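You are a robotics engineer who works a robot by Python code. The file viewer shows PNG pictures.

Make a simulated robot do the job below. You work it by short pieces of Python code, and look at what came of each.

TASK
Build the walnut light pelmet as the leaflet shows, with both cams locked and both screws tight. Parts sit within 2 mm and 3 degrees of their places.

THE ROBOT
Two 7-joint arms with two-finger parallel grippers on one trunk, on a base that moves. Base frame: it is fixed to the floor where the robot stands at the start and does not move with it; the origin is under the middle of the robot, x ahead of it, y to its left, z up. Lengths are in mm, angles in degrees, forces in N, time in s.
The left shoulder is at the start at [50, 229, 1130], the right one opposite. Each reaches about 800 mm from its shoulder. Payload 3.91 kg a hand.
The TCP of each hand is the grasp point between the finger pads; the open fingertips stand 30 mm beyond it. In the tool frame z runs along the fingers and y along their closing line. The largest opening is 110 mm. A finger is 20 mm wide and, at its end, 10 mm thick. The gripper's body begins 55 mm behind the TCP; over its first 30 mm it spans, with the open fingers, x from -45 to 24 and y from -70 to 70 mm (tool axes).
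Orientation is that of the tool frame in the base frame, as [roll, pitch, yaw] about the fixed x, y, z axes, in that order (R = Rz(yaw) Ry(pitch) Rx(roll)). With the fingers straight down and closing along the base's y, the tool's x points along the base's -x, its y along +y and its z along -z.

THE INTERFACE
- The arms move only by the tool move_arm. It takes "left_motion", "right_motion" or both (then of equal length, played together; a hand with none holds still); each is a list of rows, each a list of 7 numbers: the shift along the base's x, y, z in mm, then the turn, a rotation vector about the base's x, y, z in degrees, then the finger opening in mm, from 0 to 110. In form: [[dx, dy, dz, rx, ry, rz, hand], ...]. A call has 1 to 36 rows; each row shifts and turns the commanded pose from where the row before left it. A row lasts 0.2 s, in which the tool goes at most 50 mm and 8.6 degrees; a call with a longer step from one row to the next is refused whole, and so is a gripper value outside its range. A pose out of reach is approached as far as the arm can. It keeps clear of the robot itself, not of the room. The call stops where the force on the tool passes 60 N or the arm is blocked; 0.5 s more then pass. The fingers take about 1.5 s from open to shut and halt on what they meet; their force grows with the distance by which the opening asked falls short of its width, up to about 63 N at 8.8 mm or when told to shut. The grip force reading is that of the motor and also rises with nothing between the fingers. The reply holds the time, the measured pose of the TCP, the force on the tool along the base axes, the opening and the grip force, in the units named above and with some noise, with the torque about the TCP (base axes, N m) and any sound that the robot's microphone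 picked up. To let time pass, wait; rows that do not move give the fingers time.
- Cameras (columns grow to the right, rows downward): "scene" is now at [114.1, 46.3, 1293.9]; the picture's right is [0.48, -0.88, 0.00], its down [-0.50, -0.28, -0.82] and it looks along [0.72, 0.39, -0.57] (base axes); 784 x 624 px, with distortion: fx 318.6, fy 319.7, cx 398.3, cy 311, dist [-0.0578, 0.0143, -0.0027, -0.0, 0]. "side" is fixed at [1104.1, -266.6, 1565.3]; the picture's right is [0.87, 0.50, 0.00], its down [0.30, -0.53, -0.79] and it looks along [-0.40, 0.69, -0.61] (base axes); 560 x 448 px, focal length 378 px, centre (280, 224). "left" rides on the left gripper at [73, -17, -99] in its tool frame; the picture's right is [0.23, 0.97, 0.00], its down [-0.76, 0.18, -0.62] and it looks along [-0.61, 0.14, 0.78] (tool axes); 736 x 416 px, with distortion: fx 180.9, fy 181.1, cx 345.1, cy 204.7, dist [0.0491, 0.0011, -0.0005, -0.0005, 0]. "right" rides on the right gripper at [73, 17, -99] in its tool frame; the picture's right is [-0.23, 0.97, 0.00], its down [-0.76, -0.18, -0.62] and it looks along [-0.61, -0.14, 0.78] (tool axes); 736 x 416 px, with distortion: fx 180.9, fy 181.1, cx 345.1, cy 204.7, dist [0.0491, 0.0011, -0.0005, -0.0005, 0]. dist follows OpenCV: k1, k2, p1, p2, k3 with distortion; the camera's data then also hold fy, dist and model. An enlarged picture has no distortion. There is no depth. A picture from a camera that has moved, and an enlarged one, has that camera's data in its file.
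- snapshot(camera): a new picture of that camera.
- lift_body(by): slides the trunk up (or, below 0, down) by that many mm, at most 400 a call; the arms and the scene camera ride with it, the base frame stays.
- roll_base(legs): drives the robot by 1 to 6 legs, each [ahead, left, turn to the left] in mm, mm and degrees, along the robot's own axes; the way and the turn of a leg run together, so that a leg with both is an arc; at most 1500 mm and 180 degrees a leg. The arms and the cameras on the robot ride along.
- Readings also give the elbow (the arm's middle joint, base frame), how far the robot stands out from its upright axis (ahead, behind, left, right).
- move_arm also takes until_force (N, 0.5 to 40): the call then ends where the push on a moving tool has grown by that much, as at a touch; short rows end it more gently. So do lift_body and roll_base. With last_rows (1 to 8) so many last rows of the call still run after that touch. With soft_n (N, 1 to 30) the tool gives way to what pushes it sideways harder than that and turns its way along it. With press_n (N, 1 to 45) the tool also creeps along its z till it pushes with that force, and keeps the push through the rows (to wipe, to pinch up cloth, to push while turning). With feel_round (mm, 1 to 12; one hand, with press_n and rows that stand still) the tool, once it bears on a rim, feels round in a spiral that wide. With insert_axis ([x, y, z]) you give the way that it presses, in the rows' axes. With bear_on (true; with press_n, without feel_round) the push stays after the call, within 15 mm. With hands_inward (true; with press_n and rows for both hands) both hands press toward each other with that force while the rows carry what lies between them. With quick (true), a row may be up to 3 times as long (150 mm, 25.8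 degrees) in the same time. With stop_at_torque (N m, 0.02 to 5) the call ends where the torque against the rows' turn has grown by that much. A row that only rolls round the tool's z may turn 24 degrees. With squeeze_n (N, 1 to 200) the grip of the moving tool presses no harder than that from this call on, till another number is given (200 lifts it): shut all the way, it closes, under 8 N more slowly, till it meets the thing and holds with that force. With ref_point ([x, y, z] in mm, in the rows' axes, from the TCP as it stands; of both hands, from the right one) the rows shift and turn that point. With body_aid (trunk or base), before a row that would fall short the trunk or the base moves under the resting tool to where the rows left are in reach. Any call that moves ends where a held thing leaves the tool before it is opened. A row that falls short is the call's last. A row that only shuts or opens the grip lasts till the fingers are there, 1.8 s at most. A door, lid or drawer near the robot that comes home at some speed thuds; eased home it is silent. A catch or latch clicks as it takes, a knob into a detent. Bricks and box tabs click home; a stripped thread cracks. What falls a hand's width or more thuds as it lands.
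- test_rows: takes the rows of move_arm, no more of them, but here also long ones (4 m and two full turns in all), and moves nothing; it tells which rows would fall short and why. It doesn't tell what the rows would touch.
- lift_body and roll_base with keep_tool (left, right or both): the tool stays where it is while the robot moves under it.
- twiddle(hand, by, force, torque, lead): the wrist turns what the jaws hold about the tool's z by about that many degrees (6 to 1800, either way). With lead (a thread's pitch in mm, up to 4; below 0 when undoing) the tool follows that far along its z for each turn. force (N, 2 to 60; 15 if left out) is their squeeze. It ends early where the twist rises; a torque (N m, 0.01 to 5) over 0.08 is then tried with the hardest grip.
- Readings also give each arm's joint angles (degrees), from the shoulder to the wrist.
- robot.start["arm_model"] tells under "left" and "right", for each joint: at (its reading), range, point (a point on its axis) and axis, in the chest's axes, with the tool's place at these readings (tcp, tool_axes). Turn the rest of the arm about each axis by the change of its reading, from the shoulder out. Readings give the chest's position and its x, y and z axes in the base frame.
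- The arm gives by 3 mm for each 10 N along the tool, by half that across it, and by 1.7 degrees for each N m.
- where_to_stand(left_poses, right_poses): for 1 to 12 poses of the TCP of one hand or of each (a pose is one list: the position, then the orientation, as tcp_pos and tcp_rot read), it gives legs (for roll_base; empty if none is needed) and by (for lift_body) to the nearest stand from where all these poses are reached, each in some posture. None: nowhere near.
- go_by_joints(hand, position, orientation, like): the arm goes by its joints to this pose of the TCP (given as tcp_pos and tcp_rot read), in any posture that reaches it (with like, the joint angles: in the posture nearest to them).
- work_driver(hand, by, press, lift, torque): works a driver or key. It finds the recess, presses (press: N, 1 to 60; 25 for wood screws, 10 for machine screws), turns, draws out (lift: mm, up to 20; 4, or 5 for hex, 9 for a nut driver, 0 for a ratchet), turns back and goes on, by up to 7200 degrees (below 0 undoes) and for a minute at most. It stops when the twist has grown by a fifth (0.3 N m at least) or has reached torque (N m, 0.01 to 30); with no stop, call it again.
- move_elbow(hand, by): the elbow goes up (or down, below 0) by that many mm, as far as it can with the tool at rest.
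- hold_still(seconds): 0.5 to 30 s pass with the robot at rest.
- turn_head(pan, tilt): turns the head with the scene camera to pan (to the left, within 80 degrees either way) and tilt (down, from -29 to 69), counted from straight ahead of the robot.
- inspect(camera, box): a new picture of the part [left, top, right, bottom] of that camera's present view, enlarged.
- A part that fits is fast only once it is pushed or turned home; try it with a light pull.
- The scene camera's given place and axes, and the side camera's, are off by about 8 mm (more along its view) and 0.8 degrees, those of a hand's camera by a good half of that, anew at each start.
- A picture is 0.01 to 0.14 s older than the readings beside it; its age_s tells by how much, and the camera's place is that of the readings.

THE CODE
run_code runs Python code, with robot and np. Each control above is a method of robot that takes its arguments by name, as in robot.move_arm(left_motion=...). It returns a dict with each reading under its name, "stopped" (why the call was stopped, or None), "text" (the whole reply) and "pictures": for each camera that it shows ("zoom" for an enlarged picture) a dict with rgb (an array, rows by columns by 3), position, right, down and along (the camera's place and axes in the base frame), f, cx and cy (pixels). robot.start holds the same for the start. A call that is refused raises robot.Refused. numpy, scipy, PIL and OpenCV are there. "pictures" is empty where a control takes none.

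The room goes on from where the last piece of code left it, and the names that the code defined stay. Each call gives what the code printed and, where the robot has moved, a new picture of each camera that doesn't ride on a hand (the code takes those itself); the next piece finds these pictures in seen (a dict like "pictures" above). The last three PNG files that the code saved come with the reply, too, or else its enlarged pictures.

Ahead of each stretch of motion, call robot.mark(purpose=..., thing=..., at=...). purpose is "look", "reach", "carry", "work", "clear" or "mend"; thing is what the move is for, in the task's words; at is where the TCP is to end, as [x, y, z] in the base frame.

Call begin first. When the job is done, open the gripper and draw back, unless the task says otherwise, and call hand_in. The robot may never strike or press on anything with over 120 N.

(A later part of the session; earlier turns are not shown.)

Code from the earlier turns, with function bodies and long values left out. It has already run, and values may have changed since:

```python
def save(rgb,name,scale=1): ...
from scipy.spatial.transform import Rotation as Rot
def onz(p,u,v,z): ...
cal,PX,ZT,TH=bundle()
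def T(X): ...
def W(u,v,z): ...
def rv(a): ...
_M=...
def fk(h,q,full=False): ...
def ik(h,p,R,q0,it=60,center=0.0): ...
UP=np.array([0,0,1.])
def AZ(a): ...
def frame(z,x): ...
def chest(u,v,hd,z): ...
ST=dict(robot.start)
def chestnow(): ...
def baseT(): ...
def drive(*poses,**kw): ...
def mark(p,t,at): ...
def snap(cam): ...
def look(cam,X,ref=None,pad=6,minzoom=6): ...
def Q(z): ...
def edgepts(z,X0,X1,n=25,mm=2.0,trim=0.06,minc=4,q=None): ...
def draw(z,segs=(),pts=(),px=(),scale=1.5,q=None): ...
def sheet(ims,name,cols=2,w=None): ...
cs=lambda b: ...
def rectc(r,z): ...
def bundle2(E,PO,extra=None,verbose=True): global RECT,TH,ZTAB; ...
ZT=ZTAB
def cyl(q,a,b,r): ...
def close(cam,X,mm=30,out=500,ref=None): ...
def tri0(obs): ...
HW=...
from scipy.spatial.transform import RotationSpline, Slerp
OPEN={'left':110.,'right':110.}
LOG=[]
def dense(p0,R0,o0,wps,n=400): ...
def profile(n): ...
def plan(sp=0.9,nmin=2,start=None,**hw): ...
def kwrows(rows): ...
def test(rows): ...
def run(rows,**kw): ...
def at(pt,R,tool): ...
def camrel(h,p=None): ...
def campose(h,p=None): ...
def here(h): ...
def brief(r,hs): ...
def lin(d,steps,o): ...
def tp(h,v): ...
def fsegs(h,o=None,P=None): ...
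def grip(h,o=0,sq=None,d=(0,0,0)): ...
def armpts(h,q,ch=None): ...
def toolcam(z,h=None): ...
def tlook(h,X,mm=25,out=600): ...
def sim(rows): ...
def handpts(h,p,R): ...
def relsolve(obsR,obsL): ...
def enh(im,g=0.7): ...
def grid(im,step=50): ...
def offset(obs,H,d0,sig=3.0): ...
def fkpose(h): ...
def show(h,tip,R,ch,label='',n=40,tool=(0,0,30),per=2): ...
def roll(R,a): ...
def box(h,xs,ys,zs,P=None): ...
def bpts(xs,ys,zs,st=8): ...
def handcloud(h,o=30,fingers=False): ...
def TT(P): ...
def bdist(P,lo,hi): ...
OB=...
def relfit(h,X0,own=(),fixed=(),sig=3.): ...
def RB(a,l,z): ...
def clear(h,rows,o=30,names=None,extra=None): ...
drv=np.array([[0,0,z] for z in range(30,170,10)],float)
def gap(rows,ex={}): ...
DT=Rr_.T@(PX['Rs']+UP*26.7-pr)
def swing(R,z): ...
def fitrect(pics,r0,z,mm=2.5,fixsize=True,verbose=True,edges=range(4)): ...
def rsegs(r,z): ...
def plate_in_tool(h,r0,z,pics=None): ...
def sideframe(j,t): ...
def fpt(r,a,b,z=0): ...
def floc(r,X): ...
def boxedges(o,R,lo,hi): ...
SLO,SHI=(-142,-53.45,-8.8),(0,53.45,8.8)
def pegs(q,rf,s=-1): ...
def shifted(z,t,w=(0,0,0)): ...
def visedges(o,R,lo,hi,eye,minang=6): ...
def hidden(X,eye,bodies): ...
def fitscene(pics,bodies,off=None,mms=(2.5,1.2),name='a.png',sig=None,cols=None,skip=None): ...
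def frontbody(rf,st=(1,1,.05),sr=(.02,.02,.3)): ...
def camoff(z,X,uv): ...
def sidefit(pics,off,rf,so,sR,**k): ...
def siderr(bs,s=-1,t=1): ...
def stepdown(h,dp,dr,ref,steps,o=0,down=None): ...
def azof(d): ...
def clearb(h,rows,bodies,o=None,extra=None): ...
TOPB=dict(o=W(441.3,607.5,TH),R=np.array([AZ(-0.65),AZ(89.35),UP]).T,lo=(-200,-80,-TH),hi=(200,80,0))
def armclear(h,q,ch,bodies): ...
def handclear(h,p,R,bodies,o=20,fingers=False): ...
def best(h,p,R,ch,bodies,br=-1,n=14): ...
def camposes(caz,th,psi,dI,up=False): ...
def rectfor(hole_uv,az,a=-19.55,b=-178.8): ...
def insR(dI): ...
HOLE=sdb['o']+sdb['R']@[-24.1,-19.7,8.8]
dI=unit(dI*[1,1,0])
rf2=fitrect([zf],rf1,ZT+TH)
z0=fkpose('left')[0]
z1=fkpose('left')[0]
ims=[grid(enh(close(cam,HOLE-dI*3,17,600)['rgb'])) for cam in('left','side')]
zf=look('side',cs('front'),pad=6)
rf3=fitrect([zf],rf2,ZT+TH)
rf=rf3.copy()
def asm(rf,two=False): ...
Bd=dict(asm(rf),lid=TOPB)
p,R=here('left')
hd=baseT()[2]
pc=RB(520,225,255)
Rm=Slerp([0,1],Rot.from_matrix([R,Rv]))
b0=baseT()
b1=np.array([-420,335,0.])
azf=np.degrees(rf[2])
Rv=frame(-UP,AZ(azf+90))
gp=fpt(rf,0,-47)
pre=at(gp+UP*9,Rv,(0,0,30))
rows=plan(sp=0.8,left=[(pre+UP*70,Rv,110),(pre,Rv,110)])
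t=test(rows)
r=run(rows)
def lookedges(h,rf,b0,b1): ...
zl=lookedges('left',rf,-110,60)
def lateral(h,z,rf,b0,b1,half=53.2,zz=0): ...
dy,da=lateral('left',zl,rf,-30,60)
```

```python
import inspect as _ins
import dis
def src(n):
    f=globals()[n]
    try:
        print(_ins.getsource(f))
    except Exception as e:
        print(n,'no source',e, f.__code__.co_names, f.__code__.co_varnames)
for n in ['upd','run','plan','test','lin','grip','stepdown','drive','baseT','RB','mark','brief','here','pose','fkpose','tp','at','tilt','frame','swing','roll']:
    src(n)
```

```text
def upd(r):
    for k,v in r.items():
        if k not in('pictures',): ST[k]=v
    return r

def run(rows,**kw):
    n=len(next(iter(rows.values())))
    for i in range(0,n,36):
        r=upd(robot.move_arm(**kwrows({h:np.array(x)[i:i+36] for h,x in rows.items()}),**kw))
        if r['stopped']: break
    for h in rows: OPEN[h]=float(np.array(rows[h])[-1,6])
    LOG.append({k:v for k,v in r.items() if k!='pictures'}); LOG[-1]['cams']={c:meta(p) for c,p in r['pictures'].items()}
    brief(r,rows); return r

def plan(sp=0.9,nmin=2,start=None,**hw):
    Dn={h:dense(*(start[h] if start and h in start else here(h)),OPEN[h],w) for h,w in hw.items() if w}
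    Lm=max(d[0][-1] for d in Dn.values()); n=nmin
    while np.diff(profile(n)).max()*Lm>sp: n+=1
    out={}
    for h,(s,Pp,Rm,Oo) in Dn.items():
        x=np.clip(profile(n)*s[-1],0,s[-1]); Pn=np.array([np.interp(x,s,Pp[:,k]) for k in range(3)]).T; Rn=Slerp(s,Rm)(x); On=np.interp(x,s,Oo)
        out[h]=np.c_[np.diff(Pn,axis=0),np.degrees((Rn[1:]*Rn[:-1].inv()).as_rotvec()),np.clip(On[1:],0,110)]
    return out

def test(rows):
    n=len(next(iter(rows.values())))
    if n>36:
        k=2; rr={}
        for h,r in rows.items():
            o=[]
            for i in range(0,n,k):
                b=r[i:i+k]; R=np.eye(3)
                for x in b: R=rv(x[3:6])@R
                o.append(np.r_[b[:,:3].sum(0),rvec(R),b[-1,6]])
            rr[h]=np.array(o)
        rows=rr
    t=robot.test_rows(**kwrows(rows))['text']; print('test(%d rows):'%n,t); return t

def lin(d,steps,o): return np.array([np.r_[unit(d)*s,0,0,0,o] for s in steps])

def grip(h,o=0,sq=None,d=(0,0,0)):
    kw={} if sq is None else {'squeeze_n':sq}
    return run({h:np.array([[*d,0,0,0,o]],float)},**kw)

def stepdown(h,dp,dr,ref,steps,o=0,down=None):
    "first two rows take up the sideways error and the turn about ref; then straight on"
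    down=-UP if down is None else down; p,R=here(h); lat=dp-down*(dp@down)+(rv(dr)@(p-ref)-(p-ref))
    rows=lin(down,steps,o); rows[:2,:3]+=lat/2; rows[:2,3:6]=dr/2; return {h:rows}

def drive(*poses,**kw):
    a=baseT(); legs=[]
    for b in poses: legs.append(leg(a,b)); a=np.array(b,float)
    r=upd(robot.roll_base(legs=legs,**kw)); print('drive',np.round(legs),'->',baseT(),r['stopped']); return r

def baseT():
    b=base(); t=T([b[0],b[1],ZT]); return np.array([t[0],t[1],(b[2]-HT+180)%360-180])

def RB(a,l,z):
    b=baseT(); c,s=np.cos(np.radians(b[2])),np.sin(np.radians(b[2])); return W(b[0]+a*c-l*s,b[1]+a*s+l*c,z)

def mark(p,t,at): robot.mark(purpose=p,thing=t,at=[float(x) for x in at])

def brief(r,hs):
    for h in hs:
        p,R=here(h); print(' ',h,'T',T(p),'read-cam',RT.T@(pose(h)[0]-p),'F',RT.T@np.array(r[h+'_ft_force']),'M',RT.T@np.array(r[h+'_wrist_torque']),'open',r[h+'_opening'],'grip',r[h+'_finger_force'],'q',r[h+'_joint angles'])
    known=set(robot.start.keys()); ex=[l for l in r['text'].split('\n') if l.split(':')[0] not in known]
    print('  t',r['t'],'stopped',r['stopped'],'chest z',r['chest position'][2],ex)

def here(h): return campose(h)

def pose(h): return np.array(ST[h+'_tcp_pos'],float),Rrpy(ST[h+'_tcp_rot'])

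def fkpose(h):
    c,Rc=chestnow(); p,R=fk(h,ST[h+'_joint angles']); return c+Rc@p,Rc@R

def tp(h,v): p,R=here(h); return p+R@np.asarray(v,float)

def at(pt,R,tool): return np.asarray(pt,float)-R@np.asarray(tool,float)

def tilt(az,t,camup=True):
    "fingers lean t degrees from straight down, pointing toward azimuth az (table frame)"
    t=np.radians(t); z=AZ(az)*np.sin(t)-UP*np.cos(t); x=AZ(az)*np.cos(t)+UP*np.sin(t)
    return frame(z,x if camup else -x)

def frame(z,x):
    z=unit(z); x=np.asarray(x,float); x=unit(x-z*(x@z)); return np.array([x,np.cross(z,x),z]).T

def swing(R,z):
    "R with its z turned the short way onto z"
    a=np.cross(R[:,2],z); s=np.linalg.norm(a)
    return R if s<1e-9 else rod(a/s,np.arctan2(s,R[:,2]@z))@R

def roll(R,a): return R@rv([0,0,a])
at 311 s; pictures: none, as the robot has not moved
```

```python
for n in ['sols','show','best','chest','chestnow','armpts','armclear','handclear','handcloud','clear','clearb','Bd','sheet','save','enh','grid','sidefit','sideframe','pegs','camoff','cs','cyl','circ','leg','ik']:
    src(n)
print('drv',np.array(drv).shape, 'DT',DT,'rf',rf,'OPEN',OPEN)
print(OB.keys() if isinstance(OB,dict) else OB)
print(RECT); print(HW if 'HW' in globals() else None)
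```

```text
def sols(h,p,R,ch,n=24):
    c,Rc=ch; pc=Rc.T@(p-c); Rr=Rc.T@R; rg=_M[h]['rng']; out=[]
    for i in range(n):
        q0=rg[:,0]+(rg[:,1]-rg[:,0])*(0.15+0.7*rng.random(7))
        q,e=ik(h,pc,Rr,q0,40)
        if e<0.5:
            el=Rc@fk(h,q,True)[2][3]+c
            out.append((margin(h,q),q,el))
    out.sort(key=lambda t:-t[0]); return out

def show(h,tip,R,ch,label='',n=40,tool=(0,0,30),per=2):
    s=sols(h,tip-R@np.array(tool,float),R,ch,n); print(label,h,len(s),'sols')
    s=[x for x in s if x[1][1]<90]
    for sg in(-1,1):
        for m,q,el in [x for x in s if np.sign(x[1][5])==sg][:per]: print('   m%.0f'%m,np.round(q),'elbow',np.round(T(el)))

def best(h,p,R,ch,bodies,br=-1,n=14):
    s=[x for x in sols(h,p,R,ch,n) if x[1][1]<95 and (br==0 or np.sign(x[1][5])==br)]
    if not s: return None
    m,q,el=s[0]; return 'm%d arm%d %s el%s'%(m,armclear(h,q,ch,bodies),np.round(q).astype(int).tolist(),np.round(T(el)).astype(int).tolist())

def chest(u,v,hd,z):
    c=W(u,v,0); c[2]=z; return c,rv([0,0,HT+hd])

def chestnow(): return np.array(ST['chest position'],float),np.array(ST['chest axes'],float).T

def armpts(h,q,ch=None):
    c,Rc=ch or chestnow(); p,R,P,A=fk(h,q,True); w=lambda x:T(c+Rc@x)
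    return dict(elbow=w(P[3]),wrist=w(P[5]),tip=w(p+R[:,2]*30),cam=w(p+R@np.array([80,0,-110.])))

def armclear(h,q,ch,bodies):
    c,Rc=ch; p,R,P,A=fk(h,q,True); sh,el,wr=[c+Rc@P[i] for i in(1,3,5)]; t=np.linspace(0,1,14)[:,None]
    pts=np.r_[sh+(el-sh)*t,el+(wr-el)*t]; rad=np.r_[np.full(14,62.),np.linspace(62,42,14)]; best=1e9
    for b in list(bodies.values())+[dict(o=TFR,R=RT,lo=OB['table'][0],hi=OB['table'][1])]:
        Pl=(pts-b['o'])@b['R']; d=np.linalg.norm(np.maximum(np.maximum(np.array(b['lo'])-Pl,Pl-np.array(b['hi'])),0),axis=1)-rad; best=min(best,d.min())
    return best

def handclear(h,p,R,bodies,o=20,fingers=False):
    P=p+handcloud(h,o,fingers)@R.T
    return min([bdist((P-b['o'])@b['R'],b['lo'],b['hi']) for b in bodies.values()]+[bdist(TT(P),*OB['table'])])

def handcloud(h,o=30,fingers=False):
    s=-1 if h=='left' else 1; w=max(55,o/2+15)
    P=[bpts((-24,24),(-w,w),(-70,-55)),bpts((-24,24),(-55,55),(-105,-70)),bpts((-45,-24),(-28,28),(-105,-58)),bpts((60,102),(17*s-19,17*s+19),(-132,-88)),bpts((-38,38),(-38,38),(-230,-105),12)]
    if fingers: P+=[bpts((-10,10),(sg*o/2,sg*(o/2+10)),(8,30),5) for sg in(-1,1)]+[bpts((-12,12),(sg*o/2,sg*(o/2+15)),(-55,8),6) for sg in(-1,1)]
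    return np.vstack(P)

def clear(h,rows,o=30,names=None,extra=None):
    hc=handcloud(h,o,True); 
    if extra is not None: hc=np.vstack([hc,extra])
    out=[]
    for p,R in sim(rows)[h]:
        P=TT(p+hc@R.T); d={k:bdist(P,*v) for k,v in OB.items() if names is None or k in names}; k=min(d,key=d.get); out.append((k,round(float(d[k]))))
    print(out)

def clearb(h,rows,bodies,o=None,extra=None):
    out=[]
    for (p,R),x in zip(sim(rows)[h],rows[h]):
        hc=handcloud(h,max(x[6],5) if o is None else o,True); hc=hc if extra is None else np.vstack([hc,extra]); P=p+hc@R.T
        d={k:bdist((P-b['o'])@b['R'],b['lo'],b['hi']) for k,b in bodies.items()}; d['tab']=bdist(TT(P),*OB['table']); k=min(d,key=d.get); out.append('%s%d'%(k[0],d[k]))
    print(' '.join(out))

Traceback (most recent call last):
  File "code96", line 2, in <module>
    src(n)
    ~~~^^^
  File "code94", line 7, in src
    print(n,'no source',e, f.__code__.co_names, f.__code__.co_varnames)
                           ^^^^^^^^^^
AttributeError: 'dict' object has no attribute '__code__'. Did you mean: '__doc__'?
at 311 s; pictures: none, as the robot has not moved
```

```python
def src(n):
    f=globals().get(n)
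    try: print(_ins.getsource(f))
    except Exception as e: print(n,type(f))
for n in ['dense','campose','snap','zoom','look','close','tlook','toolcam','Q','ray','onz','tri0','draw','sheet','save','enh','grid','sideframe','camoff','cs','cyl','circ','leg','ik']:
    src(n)
print('drv',np.array(drv).shape, 'DT',DT,'rf',rf,'OPEN',OPEN)
print({k:v for k,v in OB.items()})
print(RECT); print(HW); print(SLO,SHI)
```

```text
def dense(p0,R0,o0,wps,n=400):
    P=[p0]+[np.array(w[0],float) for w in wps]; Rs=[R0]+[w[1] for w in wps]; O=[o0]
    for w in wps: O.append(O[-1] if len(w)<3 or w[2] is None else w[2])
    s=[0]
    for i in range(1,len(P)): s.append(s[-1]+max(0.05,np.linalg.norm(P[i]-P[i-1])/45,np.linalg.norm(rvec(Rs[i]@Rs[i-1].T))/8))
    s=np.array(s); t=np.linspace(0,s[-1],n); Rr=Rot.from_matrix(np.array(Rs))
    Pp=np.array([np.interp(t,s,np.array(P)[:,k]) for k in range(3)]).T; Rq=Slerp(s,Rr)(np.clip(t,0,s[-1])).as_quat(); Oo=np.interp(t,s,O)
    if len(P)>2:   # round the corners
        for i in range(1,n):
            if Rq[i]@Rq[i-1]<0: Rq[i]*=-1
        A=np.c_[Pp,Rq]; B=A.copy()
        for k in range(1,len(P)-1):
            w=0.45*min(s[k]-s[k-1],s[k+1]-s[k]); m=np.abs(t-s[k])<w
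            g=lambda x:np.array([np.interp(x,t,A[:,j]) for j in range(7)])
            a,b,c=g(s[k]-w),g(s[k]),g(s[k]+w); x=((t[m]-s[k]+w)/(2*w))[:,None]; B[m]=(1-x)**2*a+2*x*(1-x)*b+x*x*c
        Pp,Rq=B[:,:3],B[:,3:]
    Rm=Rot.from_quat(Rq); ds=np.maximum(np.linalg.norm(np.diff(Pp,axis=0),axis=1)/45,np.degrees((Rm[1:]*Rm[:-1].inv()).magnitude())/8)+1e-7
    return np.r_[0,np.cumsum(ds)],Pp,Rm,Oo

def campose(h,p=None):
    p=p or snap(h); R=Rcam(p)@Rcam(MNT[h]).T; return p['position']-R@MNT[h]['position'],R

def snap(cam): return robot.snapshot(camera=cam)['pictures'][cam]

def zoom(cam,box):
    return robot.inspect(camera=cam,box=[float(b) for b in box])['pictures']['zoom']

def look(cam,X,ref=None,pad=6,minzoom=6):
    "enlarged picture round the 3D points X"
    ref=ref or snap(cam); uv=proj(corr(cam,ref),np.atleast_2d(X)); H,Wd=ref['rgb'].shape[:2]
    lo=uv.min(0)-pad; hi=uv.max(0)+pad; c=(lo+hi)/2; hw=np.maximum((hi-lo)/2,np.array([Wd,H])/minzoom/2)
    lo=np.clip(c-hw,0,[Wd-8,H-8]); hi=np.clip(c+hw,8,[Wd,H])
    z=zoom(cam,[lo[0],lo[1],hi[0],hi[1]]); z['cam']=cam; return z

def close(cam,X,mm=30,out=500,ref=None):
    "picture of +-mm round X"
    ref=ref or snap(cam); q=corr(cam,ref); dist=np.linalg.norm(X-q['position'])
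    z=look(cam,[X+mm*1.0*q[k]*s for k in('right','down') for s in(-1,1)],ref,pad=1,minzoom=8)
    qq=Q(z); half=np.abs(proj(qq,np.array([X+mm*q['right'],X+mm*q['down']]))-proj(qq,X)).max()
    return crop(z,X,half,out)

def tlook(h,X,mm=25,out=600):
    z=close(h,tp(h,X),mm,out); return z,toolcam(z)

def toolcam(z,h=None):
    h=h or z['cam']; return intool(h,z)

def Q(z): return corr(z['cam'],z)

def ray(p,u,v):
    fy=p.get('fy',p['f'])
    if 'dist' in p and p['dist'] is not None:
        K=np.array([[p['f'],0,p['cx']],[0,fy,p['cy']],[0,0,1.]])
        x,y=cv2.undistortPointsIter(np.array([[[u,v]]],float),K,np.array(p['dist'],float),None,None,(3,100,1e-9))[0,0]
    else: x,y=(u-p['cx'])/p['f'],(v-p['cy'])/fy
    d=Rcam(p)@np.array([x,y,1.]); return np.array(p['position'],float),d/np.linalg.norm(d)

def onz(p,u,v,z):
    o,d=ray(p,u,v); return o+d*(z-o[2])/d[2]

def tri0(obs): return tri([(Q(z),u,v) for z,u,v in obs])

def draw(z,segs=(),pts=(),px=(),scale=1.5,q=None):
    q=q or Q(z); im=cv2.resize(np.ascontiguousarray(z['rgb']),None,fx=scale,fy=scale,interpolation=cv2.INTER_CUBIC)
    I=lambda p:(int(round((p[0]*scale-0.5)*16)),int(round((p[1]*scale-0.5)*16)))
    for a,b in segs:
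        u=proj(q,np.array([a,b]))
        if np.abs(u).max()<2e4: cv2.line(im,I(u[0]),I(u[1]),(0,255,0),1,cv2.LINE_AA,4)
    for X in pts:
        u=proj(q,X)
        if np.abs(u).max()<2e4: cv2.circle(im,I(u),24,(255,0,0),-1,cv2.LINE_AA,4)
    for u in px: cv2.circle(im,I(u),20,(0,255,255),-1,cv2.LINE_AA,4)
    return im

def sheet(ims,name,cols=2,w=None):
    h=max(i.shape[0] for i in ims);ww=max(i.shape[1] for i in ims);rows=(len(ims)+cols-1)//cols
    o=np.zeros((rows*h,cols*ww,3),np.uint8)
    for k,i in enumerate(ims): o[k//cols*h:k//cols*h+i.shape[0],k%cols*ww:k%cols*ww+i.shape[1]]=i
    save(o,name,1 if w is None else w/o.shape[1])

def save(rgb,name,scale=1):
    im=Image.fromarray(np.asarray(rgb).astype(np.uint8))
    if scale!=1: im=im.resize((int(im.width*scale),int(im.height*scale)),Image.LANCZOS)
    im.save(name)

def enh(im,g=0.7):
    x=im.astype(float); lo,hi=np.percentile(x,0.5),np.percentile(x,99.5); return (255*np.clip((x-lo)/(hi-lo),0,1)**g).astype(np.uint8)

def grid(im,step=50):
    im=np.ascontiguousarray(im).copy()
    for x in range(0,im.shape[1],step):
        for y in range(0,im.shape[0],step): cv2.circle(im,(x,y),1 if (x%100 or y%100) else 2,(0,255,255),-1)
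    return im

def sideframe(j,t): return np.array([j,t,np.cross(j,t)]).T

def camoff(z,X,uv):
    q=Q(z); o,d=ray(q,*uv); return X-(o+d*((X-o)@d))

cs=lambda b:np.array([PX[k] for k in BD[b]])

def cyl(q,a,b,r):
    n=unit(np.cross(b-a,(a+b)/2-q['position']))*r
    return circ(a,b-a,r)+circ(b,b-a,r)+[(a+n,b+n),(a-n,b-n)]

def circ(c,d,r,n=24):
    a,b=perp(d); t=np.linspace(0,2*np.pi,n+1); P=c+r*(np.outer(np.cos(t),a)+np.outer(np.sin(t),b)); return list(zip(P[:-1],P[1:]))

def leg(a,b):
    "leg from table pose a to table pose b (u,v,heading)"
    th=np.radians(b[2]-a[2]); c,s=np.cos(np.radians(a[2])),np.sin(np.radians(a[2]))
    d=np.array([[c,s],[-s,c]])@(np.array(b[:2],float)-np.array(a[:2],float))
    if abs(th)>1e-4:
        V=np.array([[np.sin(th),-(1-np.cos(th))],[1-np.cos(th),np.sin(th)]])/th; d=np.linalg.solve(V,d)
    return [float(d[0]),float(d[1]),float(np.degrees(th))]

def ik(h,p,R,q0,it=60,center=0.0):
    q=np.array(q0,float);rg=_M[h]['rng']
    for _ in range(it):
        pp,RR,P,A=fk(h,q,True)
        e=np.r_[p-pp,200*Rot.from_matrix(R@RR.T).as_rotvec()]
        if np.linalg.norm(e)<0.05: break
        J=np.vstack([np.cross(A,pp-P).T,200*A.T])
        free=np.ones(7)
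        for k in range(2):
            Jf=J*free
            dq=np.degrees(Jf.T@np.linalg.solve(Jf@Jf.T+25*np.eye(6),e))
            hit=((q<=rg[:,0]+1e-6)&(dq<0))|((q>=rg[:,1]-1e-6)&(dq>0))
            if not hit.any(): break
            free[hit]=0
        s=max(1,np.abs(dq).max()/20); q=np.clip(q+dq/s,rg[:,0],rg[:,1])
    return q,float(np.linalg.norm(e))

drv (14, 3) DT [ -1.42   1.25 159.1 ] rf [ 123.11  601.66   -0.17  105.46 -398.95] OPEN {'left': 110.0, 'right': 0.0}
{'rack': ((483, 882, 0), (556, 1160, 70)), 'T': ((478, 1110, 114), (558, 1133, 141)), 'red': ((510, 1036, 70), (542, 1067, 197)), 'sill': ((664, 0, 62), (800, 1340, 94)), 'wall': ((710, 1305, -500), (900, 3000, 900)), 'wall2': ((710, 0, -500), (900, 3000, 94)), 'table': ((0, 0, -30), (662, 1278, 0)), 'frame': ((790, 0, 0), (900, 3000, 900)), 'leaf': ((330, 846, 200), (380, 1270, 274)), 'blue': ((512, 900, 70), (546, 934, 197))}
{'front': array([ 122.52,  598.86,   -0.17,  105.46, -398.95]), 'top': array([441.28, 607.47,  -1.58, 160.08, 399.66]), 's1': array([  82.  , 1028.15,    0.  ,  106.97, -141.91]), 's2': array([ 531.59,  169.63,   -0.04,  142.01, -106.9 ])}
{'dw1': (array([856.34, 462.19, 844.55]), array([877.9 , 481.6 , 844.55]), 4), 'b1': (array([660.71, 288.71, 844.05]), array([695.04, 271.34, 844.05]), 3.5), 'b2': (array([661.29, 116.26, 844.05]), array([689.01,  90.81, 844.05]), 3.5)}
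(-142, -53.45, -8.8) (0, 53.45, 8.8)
at 311 s; pictures: none, as the robot has not moved
```

```python
ps={c:snap(c) for c in ('scene','side','left','right')}
sheet([ps['scene']['rgb'],ps['side']['rgb'],ps['left']['rgb'],ps['right']['rgb']],'a.png',2,w=1600)
print(baseT(), T(here('left')[0]), T(here('right')[0]))
```

```text
[-423.1   328.4     0.13] [115.22 555.74  56.79] [-21.99  28.17 263.17]
at 311 s; pictures: a.png
```

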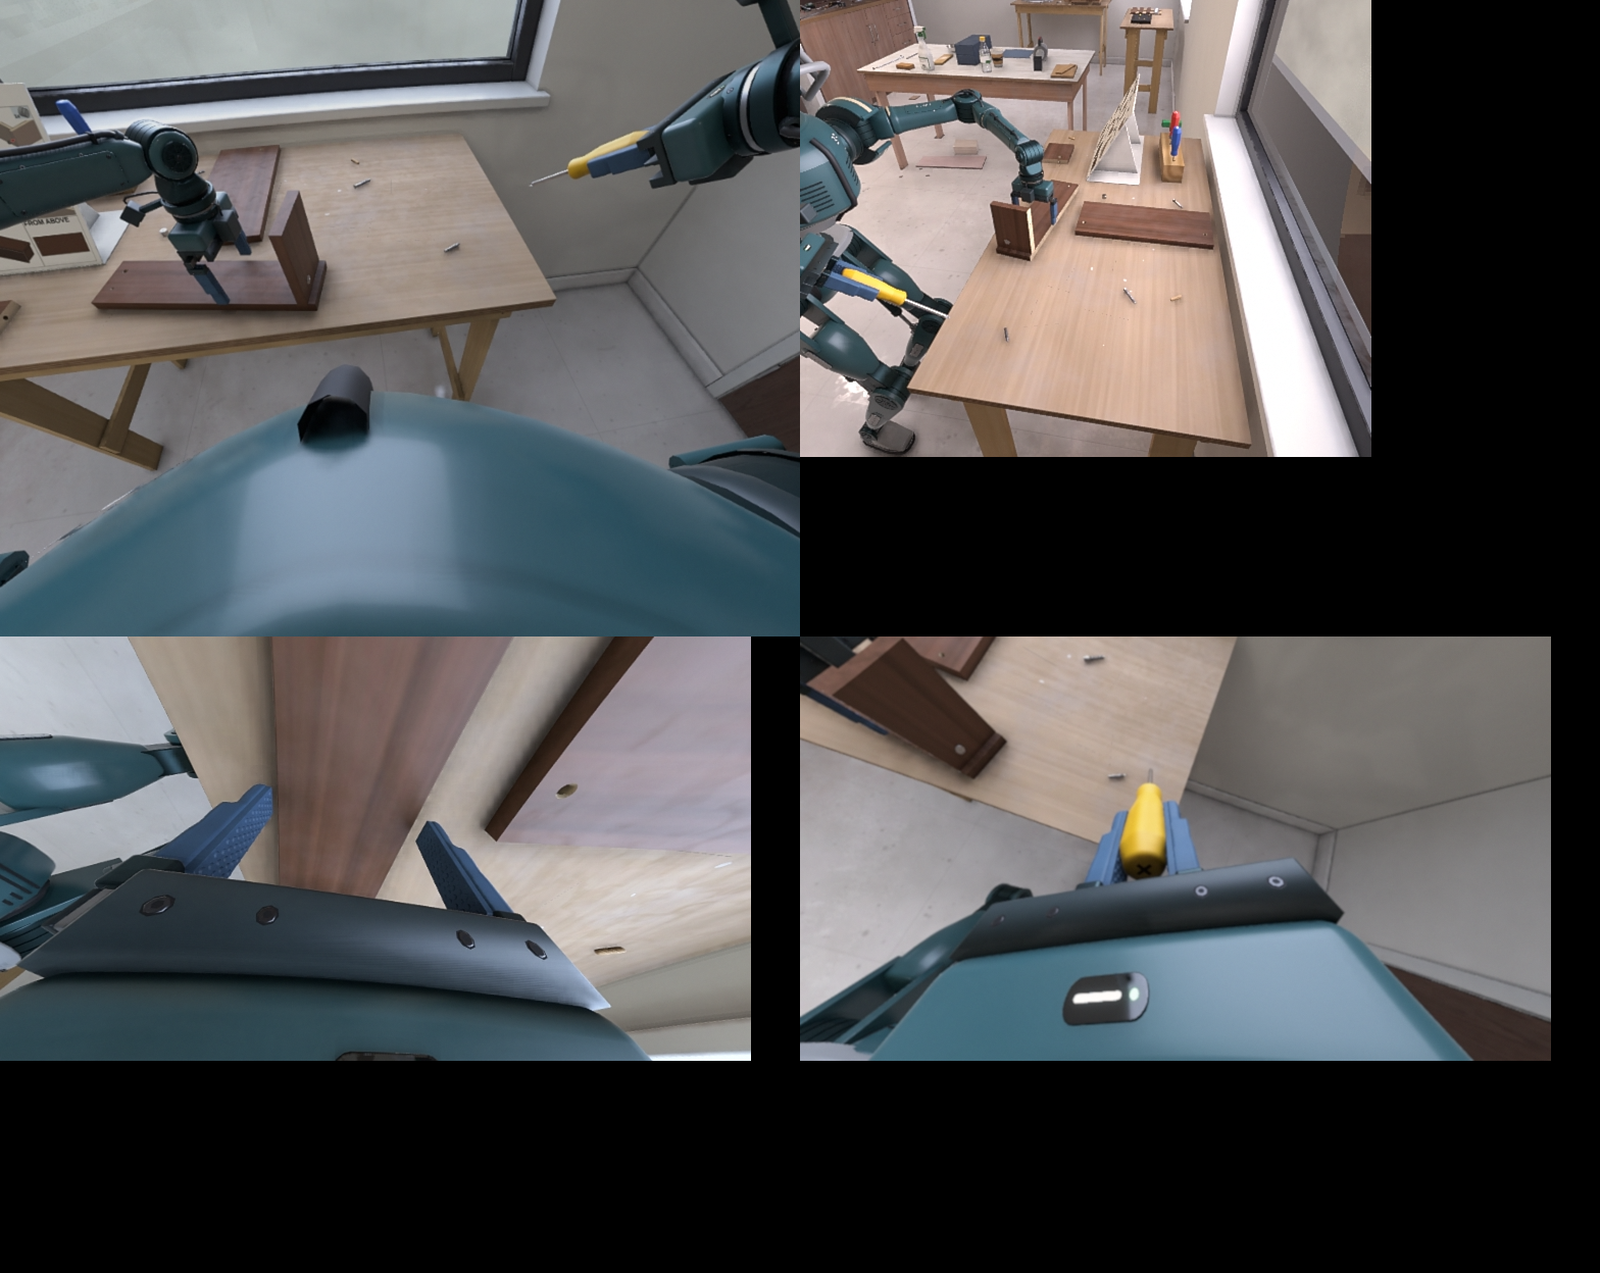

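```python
print(dy)
p,R=here('left')
mark('reach','front board',p-UP*27)
d=R[:,1]*dy-UP*5
r=run({'left':np.array([[*(d/2),0,0,0,110],[*(d/2),0,0,0,110],[0,0,0,0,0,0,110]])},squeeze_n=200)
z=lookedges('left',rf,-60,30); print(lateral('left',z,rf,-60,30))
save(draw(z,px=z['px'],scale=1),'a.png')
```

```text
-1.1253162724396617
  left T [114.28 555.22  52.31] read-cam [-0.97 -1.62 -0.16] F [ 0.1   0.82 -0.1 ] M [-0.02 -0.   -0.01] open 107.8 grip 0.1 q [93.6, 38.3, -103.0, 80.8, 94.9, -79.8, -58.5]
  t 311.7 stopped None chest z 1122.9 ["left joints allow a turn about the tool's z of: [110.0, -230.0]", 'stops so far: 3']
edges y [-51.64  52.81] slope deg [-0.21  0.29]
(np.float64(0.582991415274865), np.float64(0.03563333383070485))
at 312 s; pictures: scene, side, a.png
```

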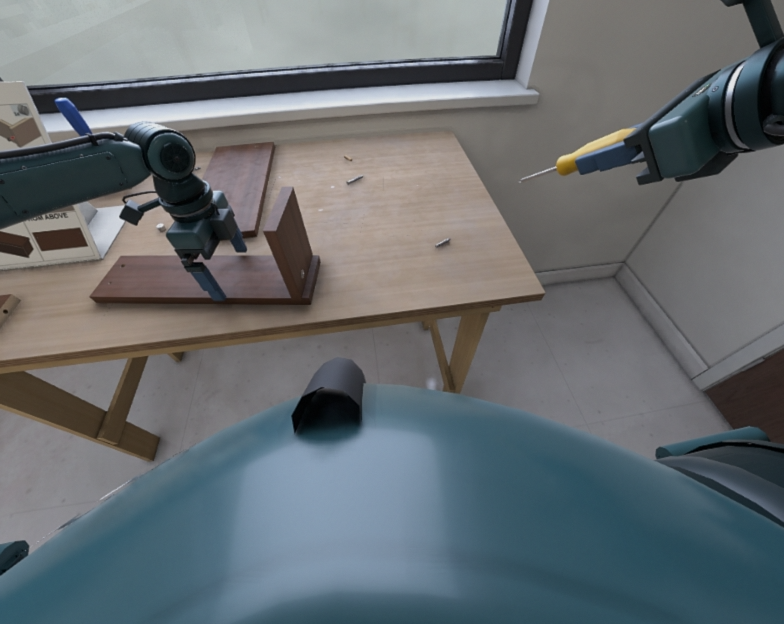

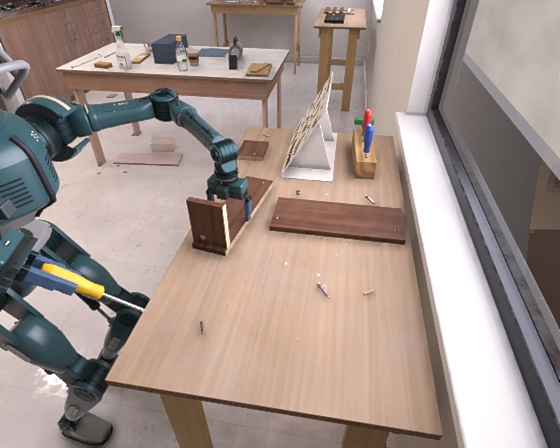

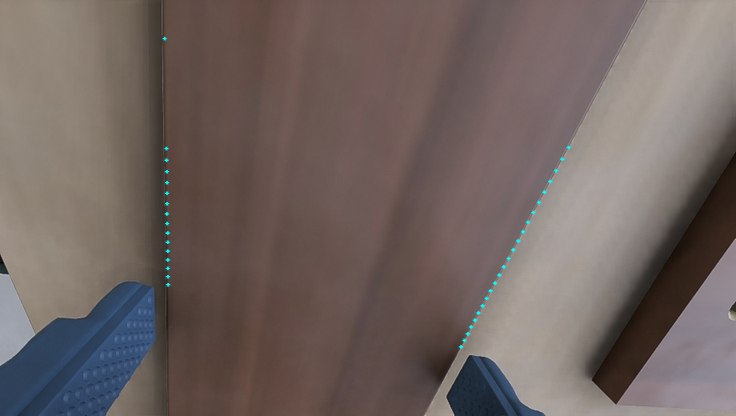

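```python
print([(l['t'],l['left_opening'],l['right_opening']) for l in LOG if l['left_opening']>95 or l['right_opening']>95])
print(robot.start['left_opening'],robot.start['right_opening'])
z1,q1=tlook('left',(10,-54,30),14,600); z2,q2=tlook('left',(10,54,30),14,600)
def fing(o,sg): 
    return [((10,sg*o/2,30),(-10,sg*o/2,30)),((10,sg*o/2,30),(10,sg*o/2,10))]
ims=[draw(dict(z,rgb=enh(z['rgb'])),[(np.array(a,float),np.array(b,float)) for a,b in fing(107.8,sg)],q=q,scale=1) for z,q,sg in((z1,q1,-1),(z2,q2,1))]
sheet(ims,'a.png',2)
```

```text
[(6.9, 110.0, 24.1), (12.1, 110.0, 18.0), (13.0, 110.0, 5.9), (18.1, 110.0, 5.9), (18.8, 110.0, 5.9), (20.6, 110.0, 5.9), (23.6, 110.0, 5.9), (25.7, 110.0, 0.1), (28.9, 110.0, 0.1), (238.0, 109.9, 26.5), (249.9, 109.9, 26.5), (253.8, 109.9, 26.5), (254.8, 106.2, 26.5), (259.5, 106.2, 26.5), (263.2, 106.2, 26.5), (266.4, 106.2, 26.5), (269.0, 106.2, 26.5), (270.3, 106.2, 26.5), (271.4, 106.2, 26.5), (272.2, 109.9, 26.5), (305.7, 107.8, 26.5), (310.8, 107.8, 26.5), (311.7, 107.8, 26.5)]
110.0 110.2
at 312 s; pictures: a.png
```

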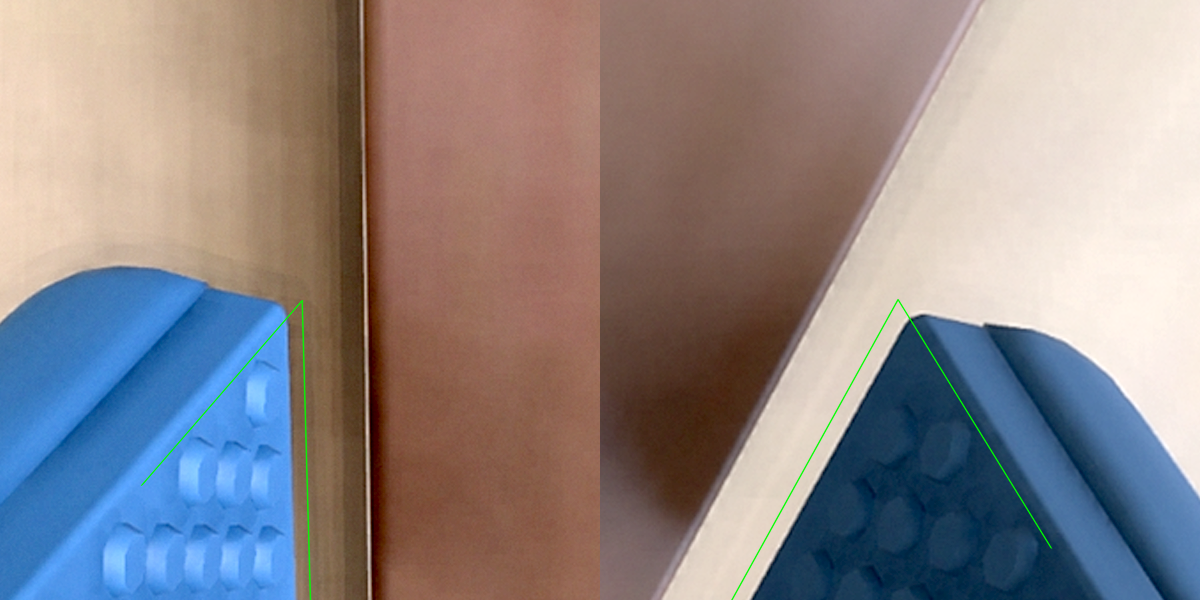

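```python
p,R=here('left')
mark('reach','front board',p-UP*22)
d=R[:,1]*0.6
r=run({'left':np.array([[*d,0,0,0,103],[0,0,0,0,0,0,110],[0,0,0,0,0,0,110]])},squeeze_n=200)
z=lookedges('left',rf,-60,30); print(lateral('left',z,rf,-60,30))
```

```text
left T [114.46 554.3   51.22] read-cam [-1.23 -0.88  0.83] F [ 0.31  0.52 -0.3 ] M [-0.01 -0.04  0.01] open 109.7 grip 0.0 q [93.6, 38.1, -103.1, 80.8, 94.6, -79.9, -58.2]
  t 312.9 stopped None chest z 1122.9 ['left_mean force: [0.14, 0.21, 0.21]', 'right_mean force: [0.11, 0.38, -0.45]', "left joints allow a turn about the tool's z of: [110.0, -230.0]", 'stops so far: 3']
edges y [-51.38  52.39] slope deg [-0.15  0.17]
(np.float64(0.5024776636410486), np.float64(0.008121430189445089))
at 313 s; pictures: scene, side, 857_zoom.png
```

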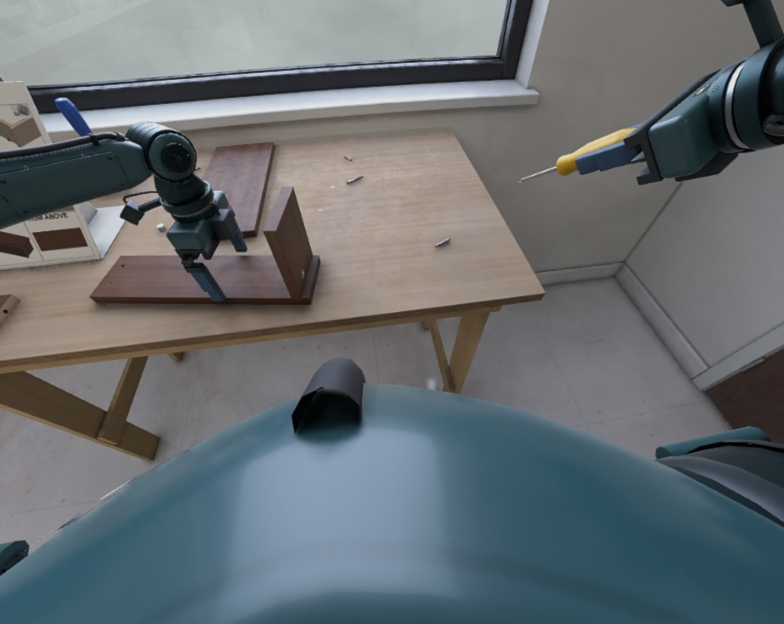

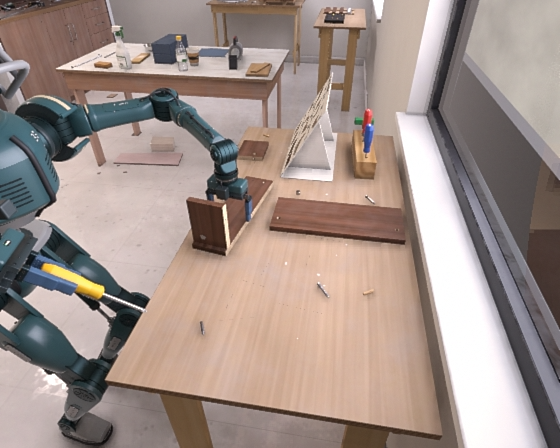

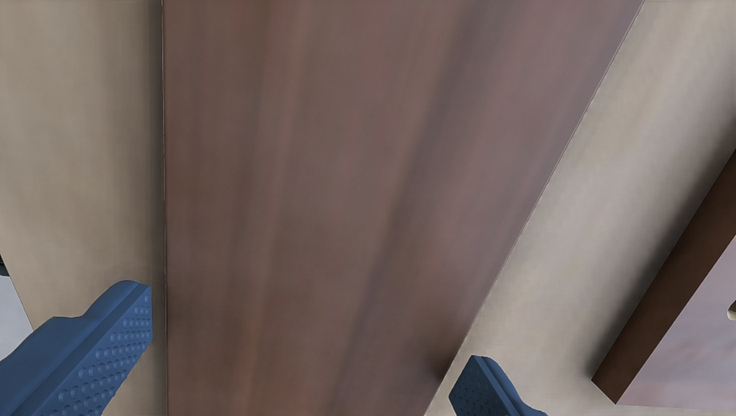

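```python
p,R=here('left')
rows=lin(-UP,[1.5,2.5,3,4,4,3,2,1],110); rows[0,:3]+=R[:,1]*0.5
r=run({'left':rows},until_force=3)
```

```text
left T [116.08 555.39  30.46] read-cam [-1.58 -2.04  0.4 ] F [-0.14 -0.37  0.3 ] M [ 0.03 -0.01  0.02] open 109.7 grip 0.0 q [91.2, 37.6, -103.4, 79.9, 93.2, -77.9, -58.4]
  t 314.8 stopped None chest z 1122.9 ["left joints allow a turn about the tool's z of: [110.0, -230.0]", 'stops so far: 3']
at 315 s; pictures: scene, side
```

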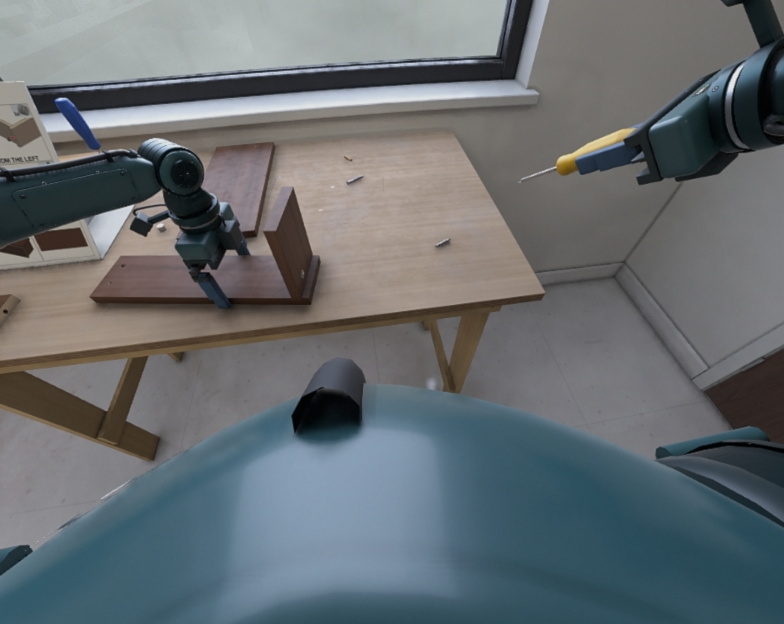

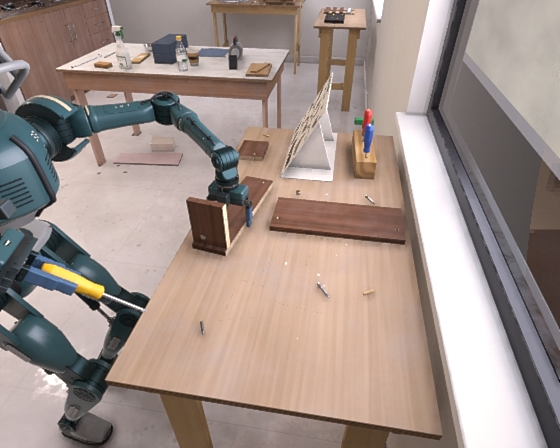

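```python
r=grip('left',0,200)
pics=[look('scene',[fpt(rf,a,b,z) for a in(-55,55) for b in(-200,200) for z in(-18,145)]),look('side',[fpt(rf,a,b,z) for a in(-55,55) for b in(-200,200) for z in(-18,145)])]
rf2=rectfor((14,486),-30); print(rf2)
B2=asm(rf2); dI=AZ(60); C2=fpt(rf2,-19.6,-187.6,24.1); print(T(C2))
ch=chestnow()
for ro in range(-180,180,30):
    R=roll(frame(dI,UP),ro); p=at(C2,R,DT)
    print(ro,'hand',round(handclear('right',p,R,B2,27,True)),best('right',p,R,ch,B2,1),'|',best('right',p,R,ch,B2,-1))
print(_M['right']['rng'].T, ST['right_joint angles'])
```

```text
left T [116.01 555.42  30.53] read-cam [-1.51 -2.07  0.32] F [ 0.64 -0.57 -1.2 ] M [ 0.02  0.   -0.01] open 106.4 grip 62.7 q [91.2, 37.6, -103.4, 79.9, 93.2, -77.9, -58.4]
  t 315.8 stopped None chest z 1122.9 ['left_mean force: [-0.34, 0.0, 0.2]', 'right_mean force: [0.38, 0.03, -0.87]', "left joints allow a turn about the tool's z of: [110.0, -230.0]", 'stops so far: 3']
[ 120.33  631.07   -0.52  105.46 -398.95]
[  9.56 478.4   41.67]
-180 hand 45 m21 arm126 [48, 46, -98, 122, 106, 28, -59] el[-206, -110, 126] | m21 arm126 [11, 40, -56, 122, 1, -4, 30] el[-314, -85, 40]
-150 hand 46 m21 arm127 [-15, 9, -21, 122, -107, 39, 145] el[-434, 57, -19] | m21 arm127 [7, 37, -51, 122, 42, -5, 16] el[-329, -76, 30]
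-120 hand 45 m0 arm128 [-5, 27, -37, 123, -108, 18, -172] el[-379, -32, 1] | m21 arm128 [8, 38, -53, 123, 28, -5, 61] el[-324, -79, 33]
-90 hand 50 m21 arm129 [-2, 30, -41, 123, -111, 14, -137] el[-367, -45, 8] | m21 arm128 [6, 37, -51, 123, 45, -6, 73] el[-332, -74, 28]
-60 hand 60 m21 arm129 [33, 46, -81, 123, 109, 18, 51] el[-246, -109, 91] | m21 arm129 [-8, 23, -33, 123, 73, -23, 64] el[-397, -11, -7]
-30 hand 57 m20 arm129 [-10, 19, -29, 123, -107, 28, -88] el[-408, 6, -12] | m20 arm129 [8, 38, -53, 123, 28, -5, 150] el[-325, -78, 33]
0 hand 49 m20 arm129 [-12, 16, -26, 123, -107, 32, -60] el[-418, 23, -15] | m20 arm129 [13, 41, -58, 123, -24, -5, -125] el[-307, -89, 45]
30 hand 48 m20 arm128 [-13, 14, -25, 123, -107, 33, -31] el[-422, 31, -17] | m20 arm128 [15, 41, -60, 123, -36, -6, -81] el[-300, -92, 49]
60 hand 46 m7 arm128 [9, 39, -53, 123, -156, 5, 66] el[-321, -81, 35] | m20 arm128 [17, 42, -63, 123, -49, -7, -38] el[-292, -96, 55]
90 hand 25 m13 arm126 [79, 35, -133, 123, 110, 53, -137] el[-117, -65, 218] | m21 arm127 [3, 35, -46, 123, 60, -9, -124] el[-344, -64, 20]
120 hand 35 m21 arm126 [58, 45, -109, 123, 107, 35, -115] el[-178, -104, 153] | m21 arm126 [13, 40, -57, 123, -16, -4, -13] el[-308, -88, 44]
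150 hand 54 m21 arm126 [40, 47, -89, 123, 106, 23, -93] el[-225, -111, 109] | m21 arm126 [11, 39, -55, 123, 6, -4, -6] el[-315, -84, 39]
[[ -66.  -23. -147.    2. -164. -115. -172.]
 [ 170.  147.  147.  144.  164.  115.  172.]] [82.8, 92.0, -56.8, 137.2, -97.5, 65.0, 16.5]
at 316 s; pictures: scene, side, 867_zoom.png, 869_zoom.png
```

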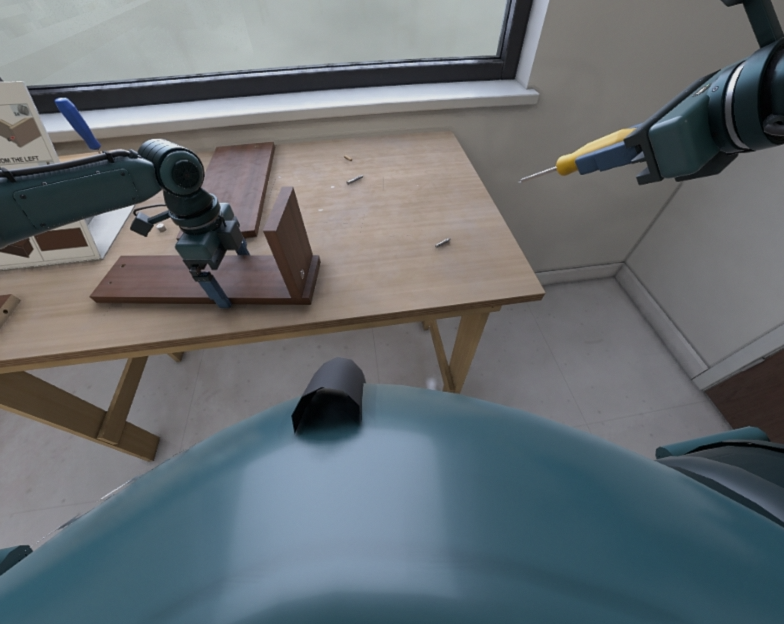

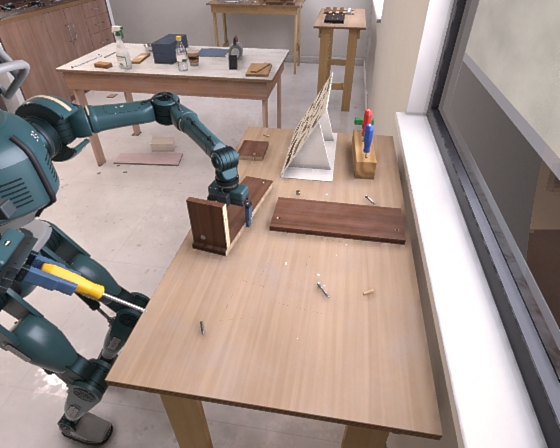

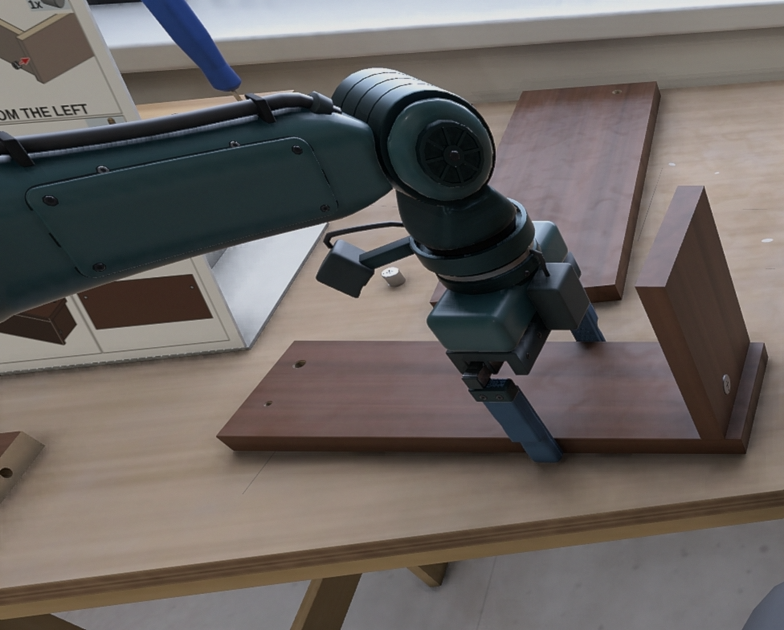

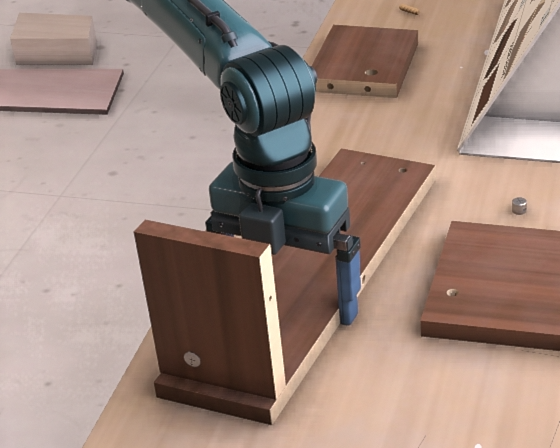

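```python
Bn=fitscene(pics,asm(rf),name=None)
fb=Bn['front']; rfn=rf.copy(); rfn[:2]=T(fb['o'])[:2]; rfn[2]=np.radians(azof(fb['R'][:,0])); print(rfn,np.degrees(rfn[2])); rf=rfn
def carry(rf0,rf1,p,R):
    "hand pose that takes the board from rf0 to rf1"
    Rz=rv(UP*np.degrees(rf1[2]-rf0[2])); return fpt(rf1,0,0)+Rz@(p-fpt(rf0,0,0)),Rz@R
def follow(rows,ch=None,q0=None):
    for h,l in sim(rows).items():
        c,Rc=ch or chestnow(); q=np.array(ST[h+'_joint angles'] if q0 is None else q0); o=[]
        for p,R in l:
            q,e=ik(h,Rc.T@(p-c),Rc.T@R,q); o.append((q,e))
        for q,e in o[::max(1,len(o)//5)]+[o[-1]]: print('  ',h,np.round(q),round(e,1),'el',np.round(armpts(h,q,ch)['elbow']))
pl,Rl=here('left'); pl2,Rl2=carry(rf,rf2,pl,Rl)
Rr2=frame(dI,UP); pr2=at(C2-dI*22,Rr2,DT)
pr,Rr_=here('right')
OPEN['left']=0
rows=plan(0.8,left=[(pl+UP*6,Rl,0),(pl2+UP*6,Rl2,0),(pl2+UP*2,Rl2,0)],right=[(pr2-dI*35+UP*20,Rr2,0),(pr2,Rr2,0)])
print(len(rows['left'])); follow(rows); clearb('right',rows,B2,27,drv); clearb('right',rows,asm(rf),27,drv); test(rows)
print(np.round(rows['left'],1))
```

```text
edges 37 rms mm 0.3792482472774671
  front moved [ 0.03  0.61 -0.02  0.   -0.    0.01] +- [0.26 0.32 0.05 0.02 0.02 0.03]
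  side moved [ 0.04  0.48  0.43 -0.09 -0.22 -0.15] +- [0.27 0.32 0.13 0.07 0.07 0.09]
  cams [[0.0, 0.4, 0.0], [-0.0, -0.1, 0.1]]
[ 123.14  602.27   -0.17  105.46 -398.95] -9.82090435822965
14
   left [  91.   38. -103.   80.   93.  -78.  -59.] 0.0 el [-118.  733.  284.]
   left [  92.   39. -103.   81.   93.  -79.  -61.] 0.0 el [-121.  738.  286.]
   left [  92.   40. -103.   82.   93.  -78.  -65.] 0.0 el [-125.  743.  286.]
   left [  92.   41. -103.   83.   93.  -78.  -69.] 0.0 el [-129.  749.  286.]
   left [  92.   43. -103.   84.   93.  -78.  -73.] 0.0 el [-134.  754.  287.]
   left [  92.   44. -104.   85.   93.  -78.  -78.] 0.0 el [-138.  759.  287.]
   left [  92.   45. -104.   85.   92.  -78.  -80.] 0.0 el [-140.  762.  286.]
   left [  92.   45. -104.   85.   92.  -78.  -80.] 0.0 el [-140.  762.  285.]
   right [ 82.  93. -58. 138. -98.  63.  17.] 0.0 el [-369. -211.  293.]
   right [  74.   95.  -60.  144. -105.   47.   21.] 2.8 el [-380. -210.  295.]
   right [  20.   97.  -24.  144. -116.   23.   26.] 22.5 el [-364. -209.  315.]
   right [  -9.   46.    2.  144. -115.   46.  -11.] 23.3 el [-386. -125.   68.]
   right [ -18.   26.   -5.  144. -120.   45.  -31.] 1.7 el [-439.  -35.   11.]
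   right [ -19.   26.  -19.  134. -104.   31.  -55.] 0.0 el [-446.  -32.   11.]
   right [ -15.   22.  -25.  127. -102.   29.  -62.] 0.0 el [-429.   -7.   -4.]
   right [ -14.   21.  -26.  126. -102.   29.  -62.] 0.0 el [-426.   -4.   -6.]
t157 t149 t137 t126 t116 t106 t97 t89 t80 t73 s62 s40 s25 s21
t157 t149 t137 t126 t116 t106 t97 t89 s75 s53 s52 s52 t46 t43
test(14 rows): right hand would fall short: row 3, 4, 5, 6, 7, 8, 9, 10, 11, 12 (row 3: joint 4 at its end (1 is at the shoulder); short by 7.0 mm and 1.0 degrees; another posture of the arm reaches the last pose; with body_aid the robot looks for a place from which the rows are in reach)
[[ 0.   0.   2.1  0.   0.   0.   0. ]
 [-1.   0.9  3.9 -0.   0.  -0.7  0. ]
 [-2.8  2.4  0.  -0.   0.  -1.9  0. ]
 [-2.8  2.4  0.  -0.   0.  -1.9  0. ]
 [-2.8  2.4  0.  -0.   0.  -1.9  0. ]
 [-2.8  2.4  0.  -0.   0.  -1.9  0. ]
 [-2.8  2.4  0.  -0.   0.  -1.9  0. ]
 [-2.8  2.4  0.  -0.   0.  -1.9  0. ]
 [-2.8  2.4  0.  -0.   0.  -1.9  0. ]
 [-2.8  2.4  0.  -0.   0.  -1.9  0. ]
 [-2.8  2.4  0.  -0.   0.  -1.9  0. ]
 [-2.3  2.   0.  -0.   0.  -1.6  0. ]
 [-1.1  0.9 -2.2 -0.   0.  -0.7  0. ]
 [ 0.   0.  -1.8  0.   0.   0.   0. ]]
at 316 s; pictures: scene, side
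```

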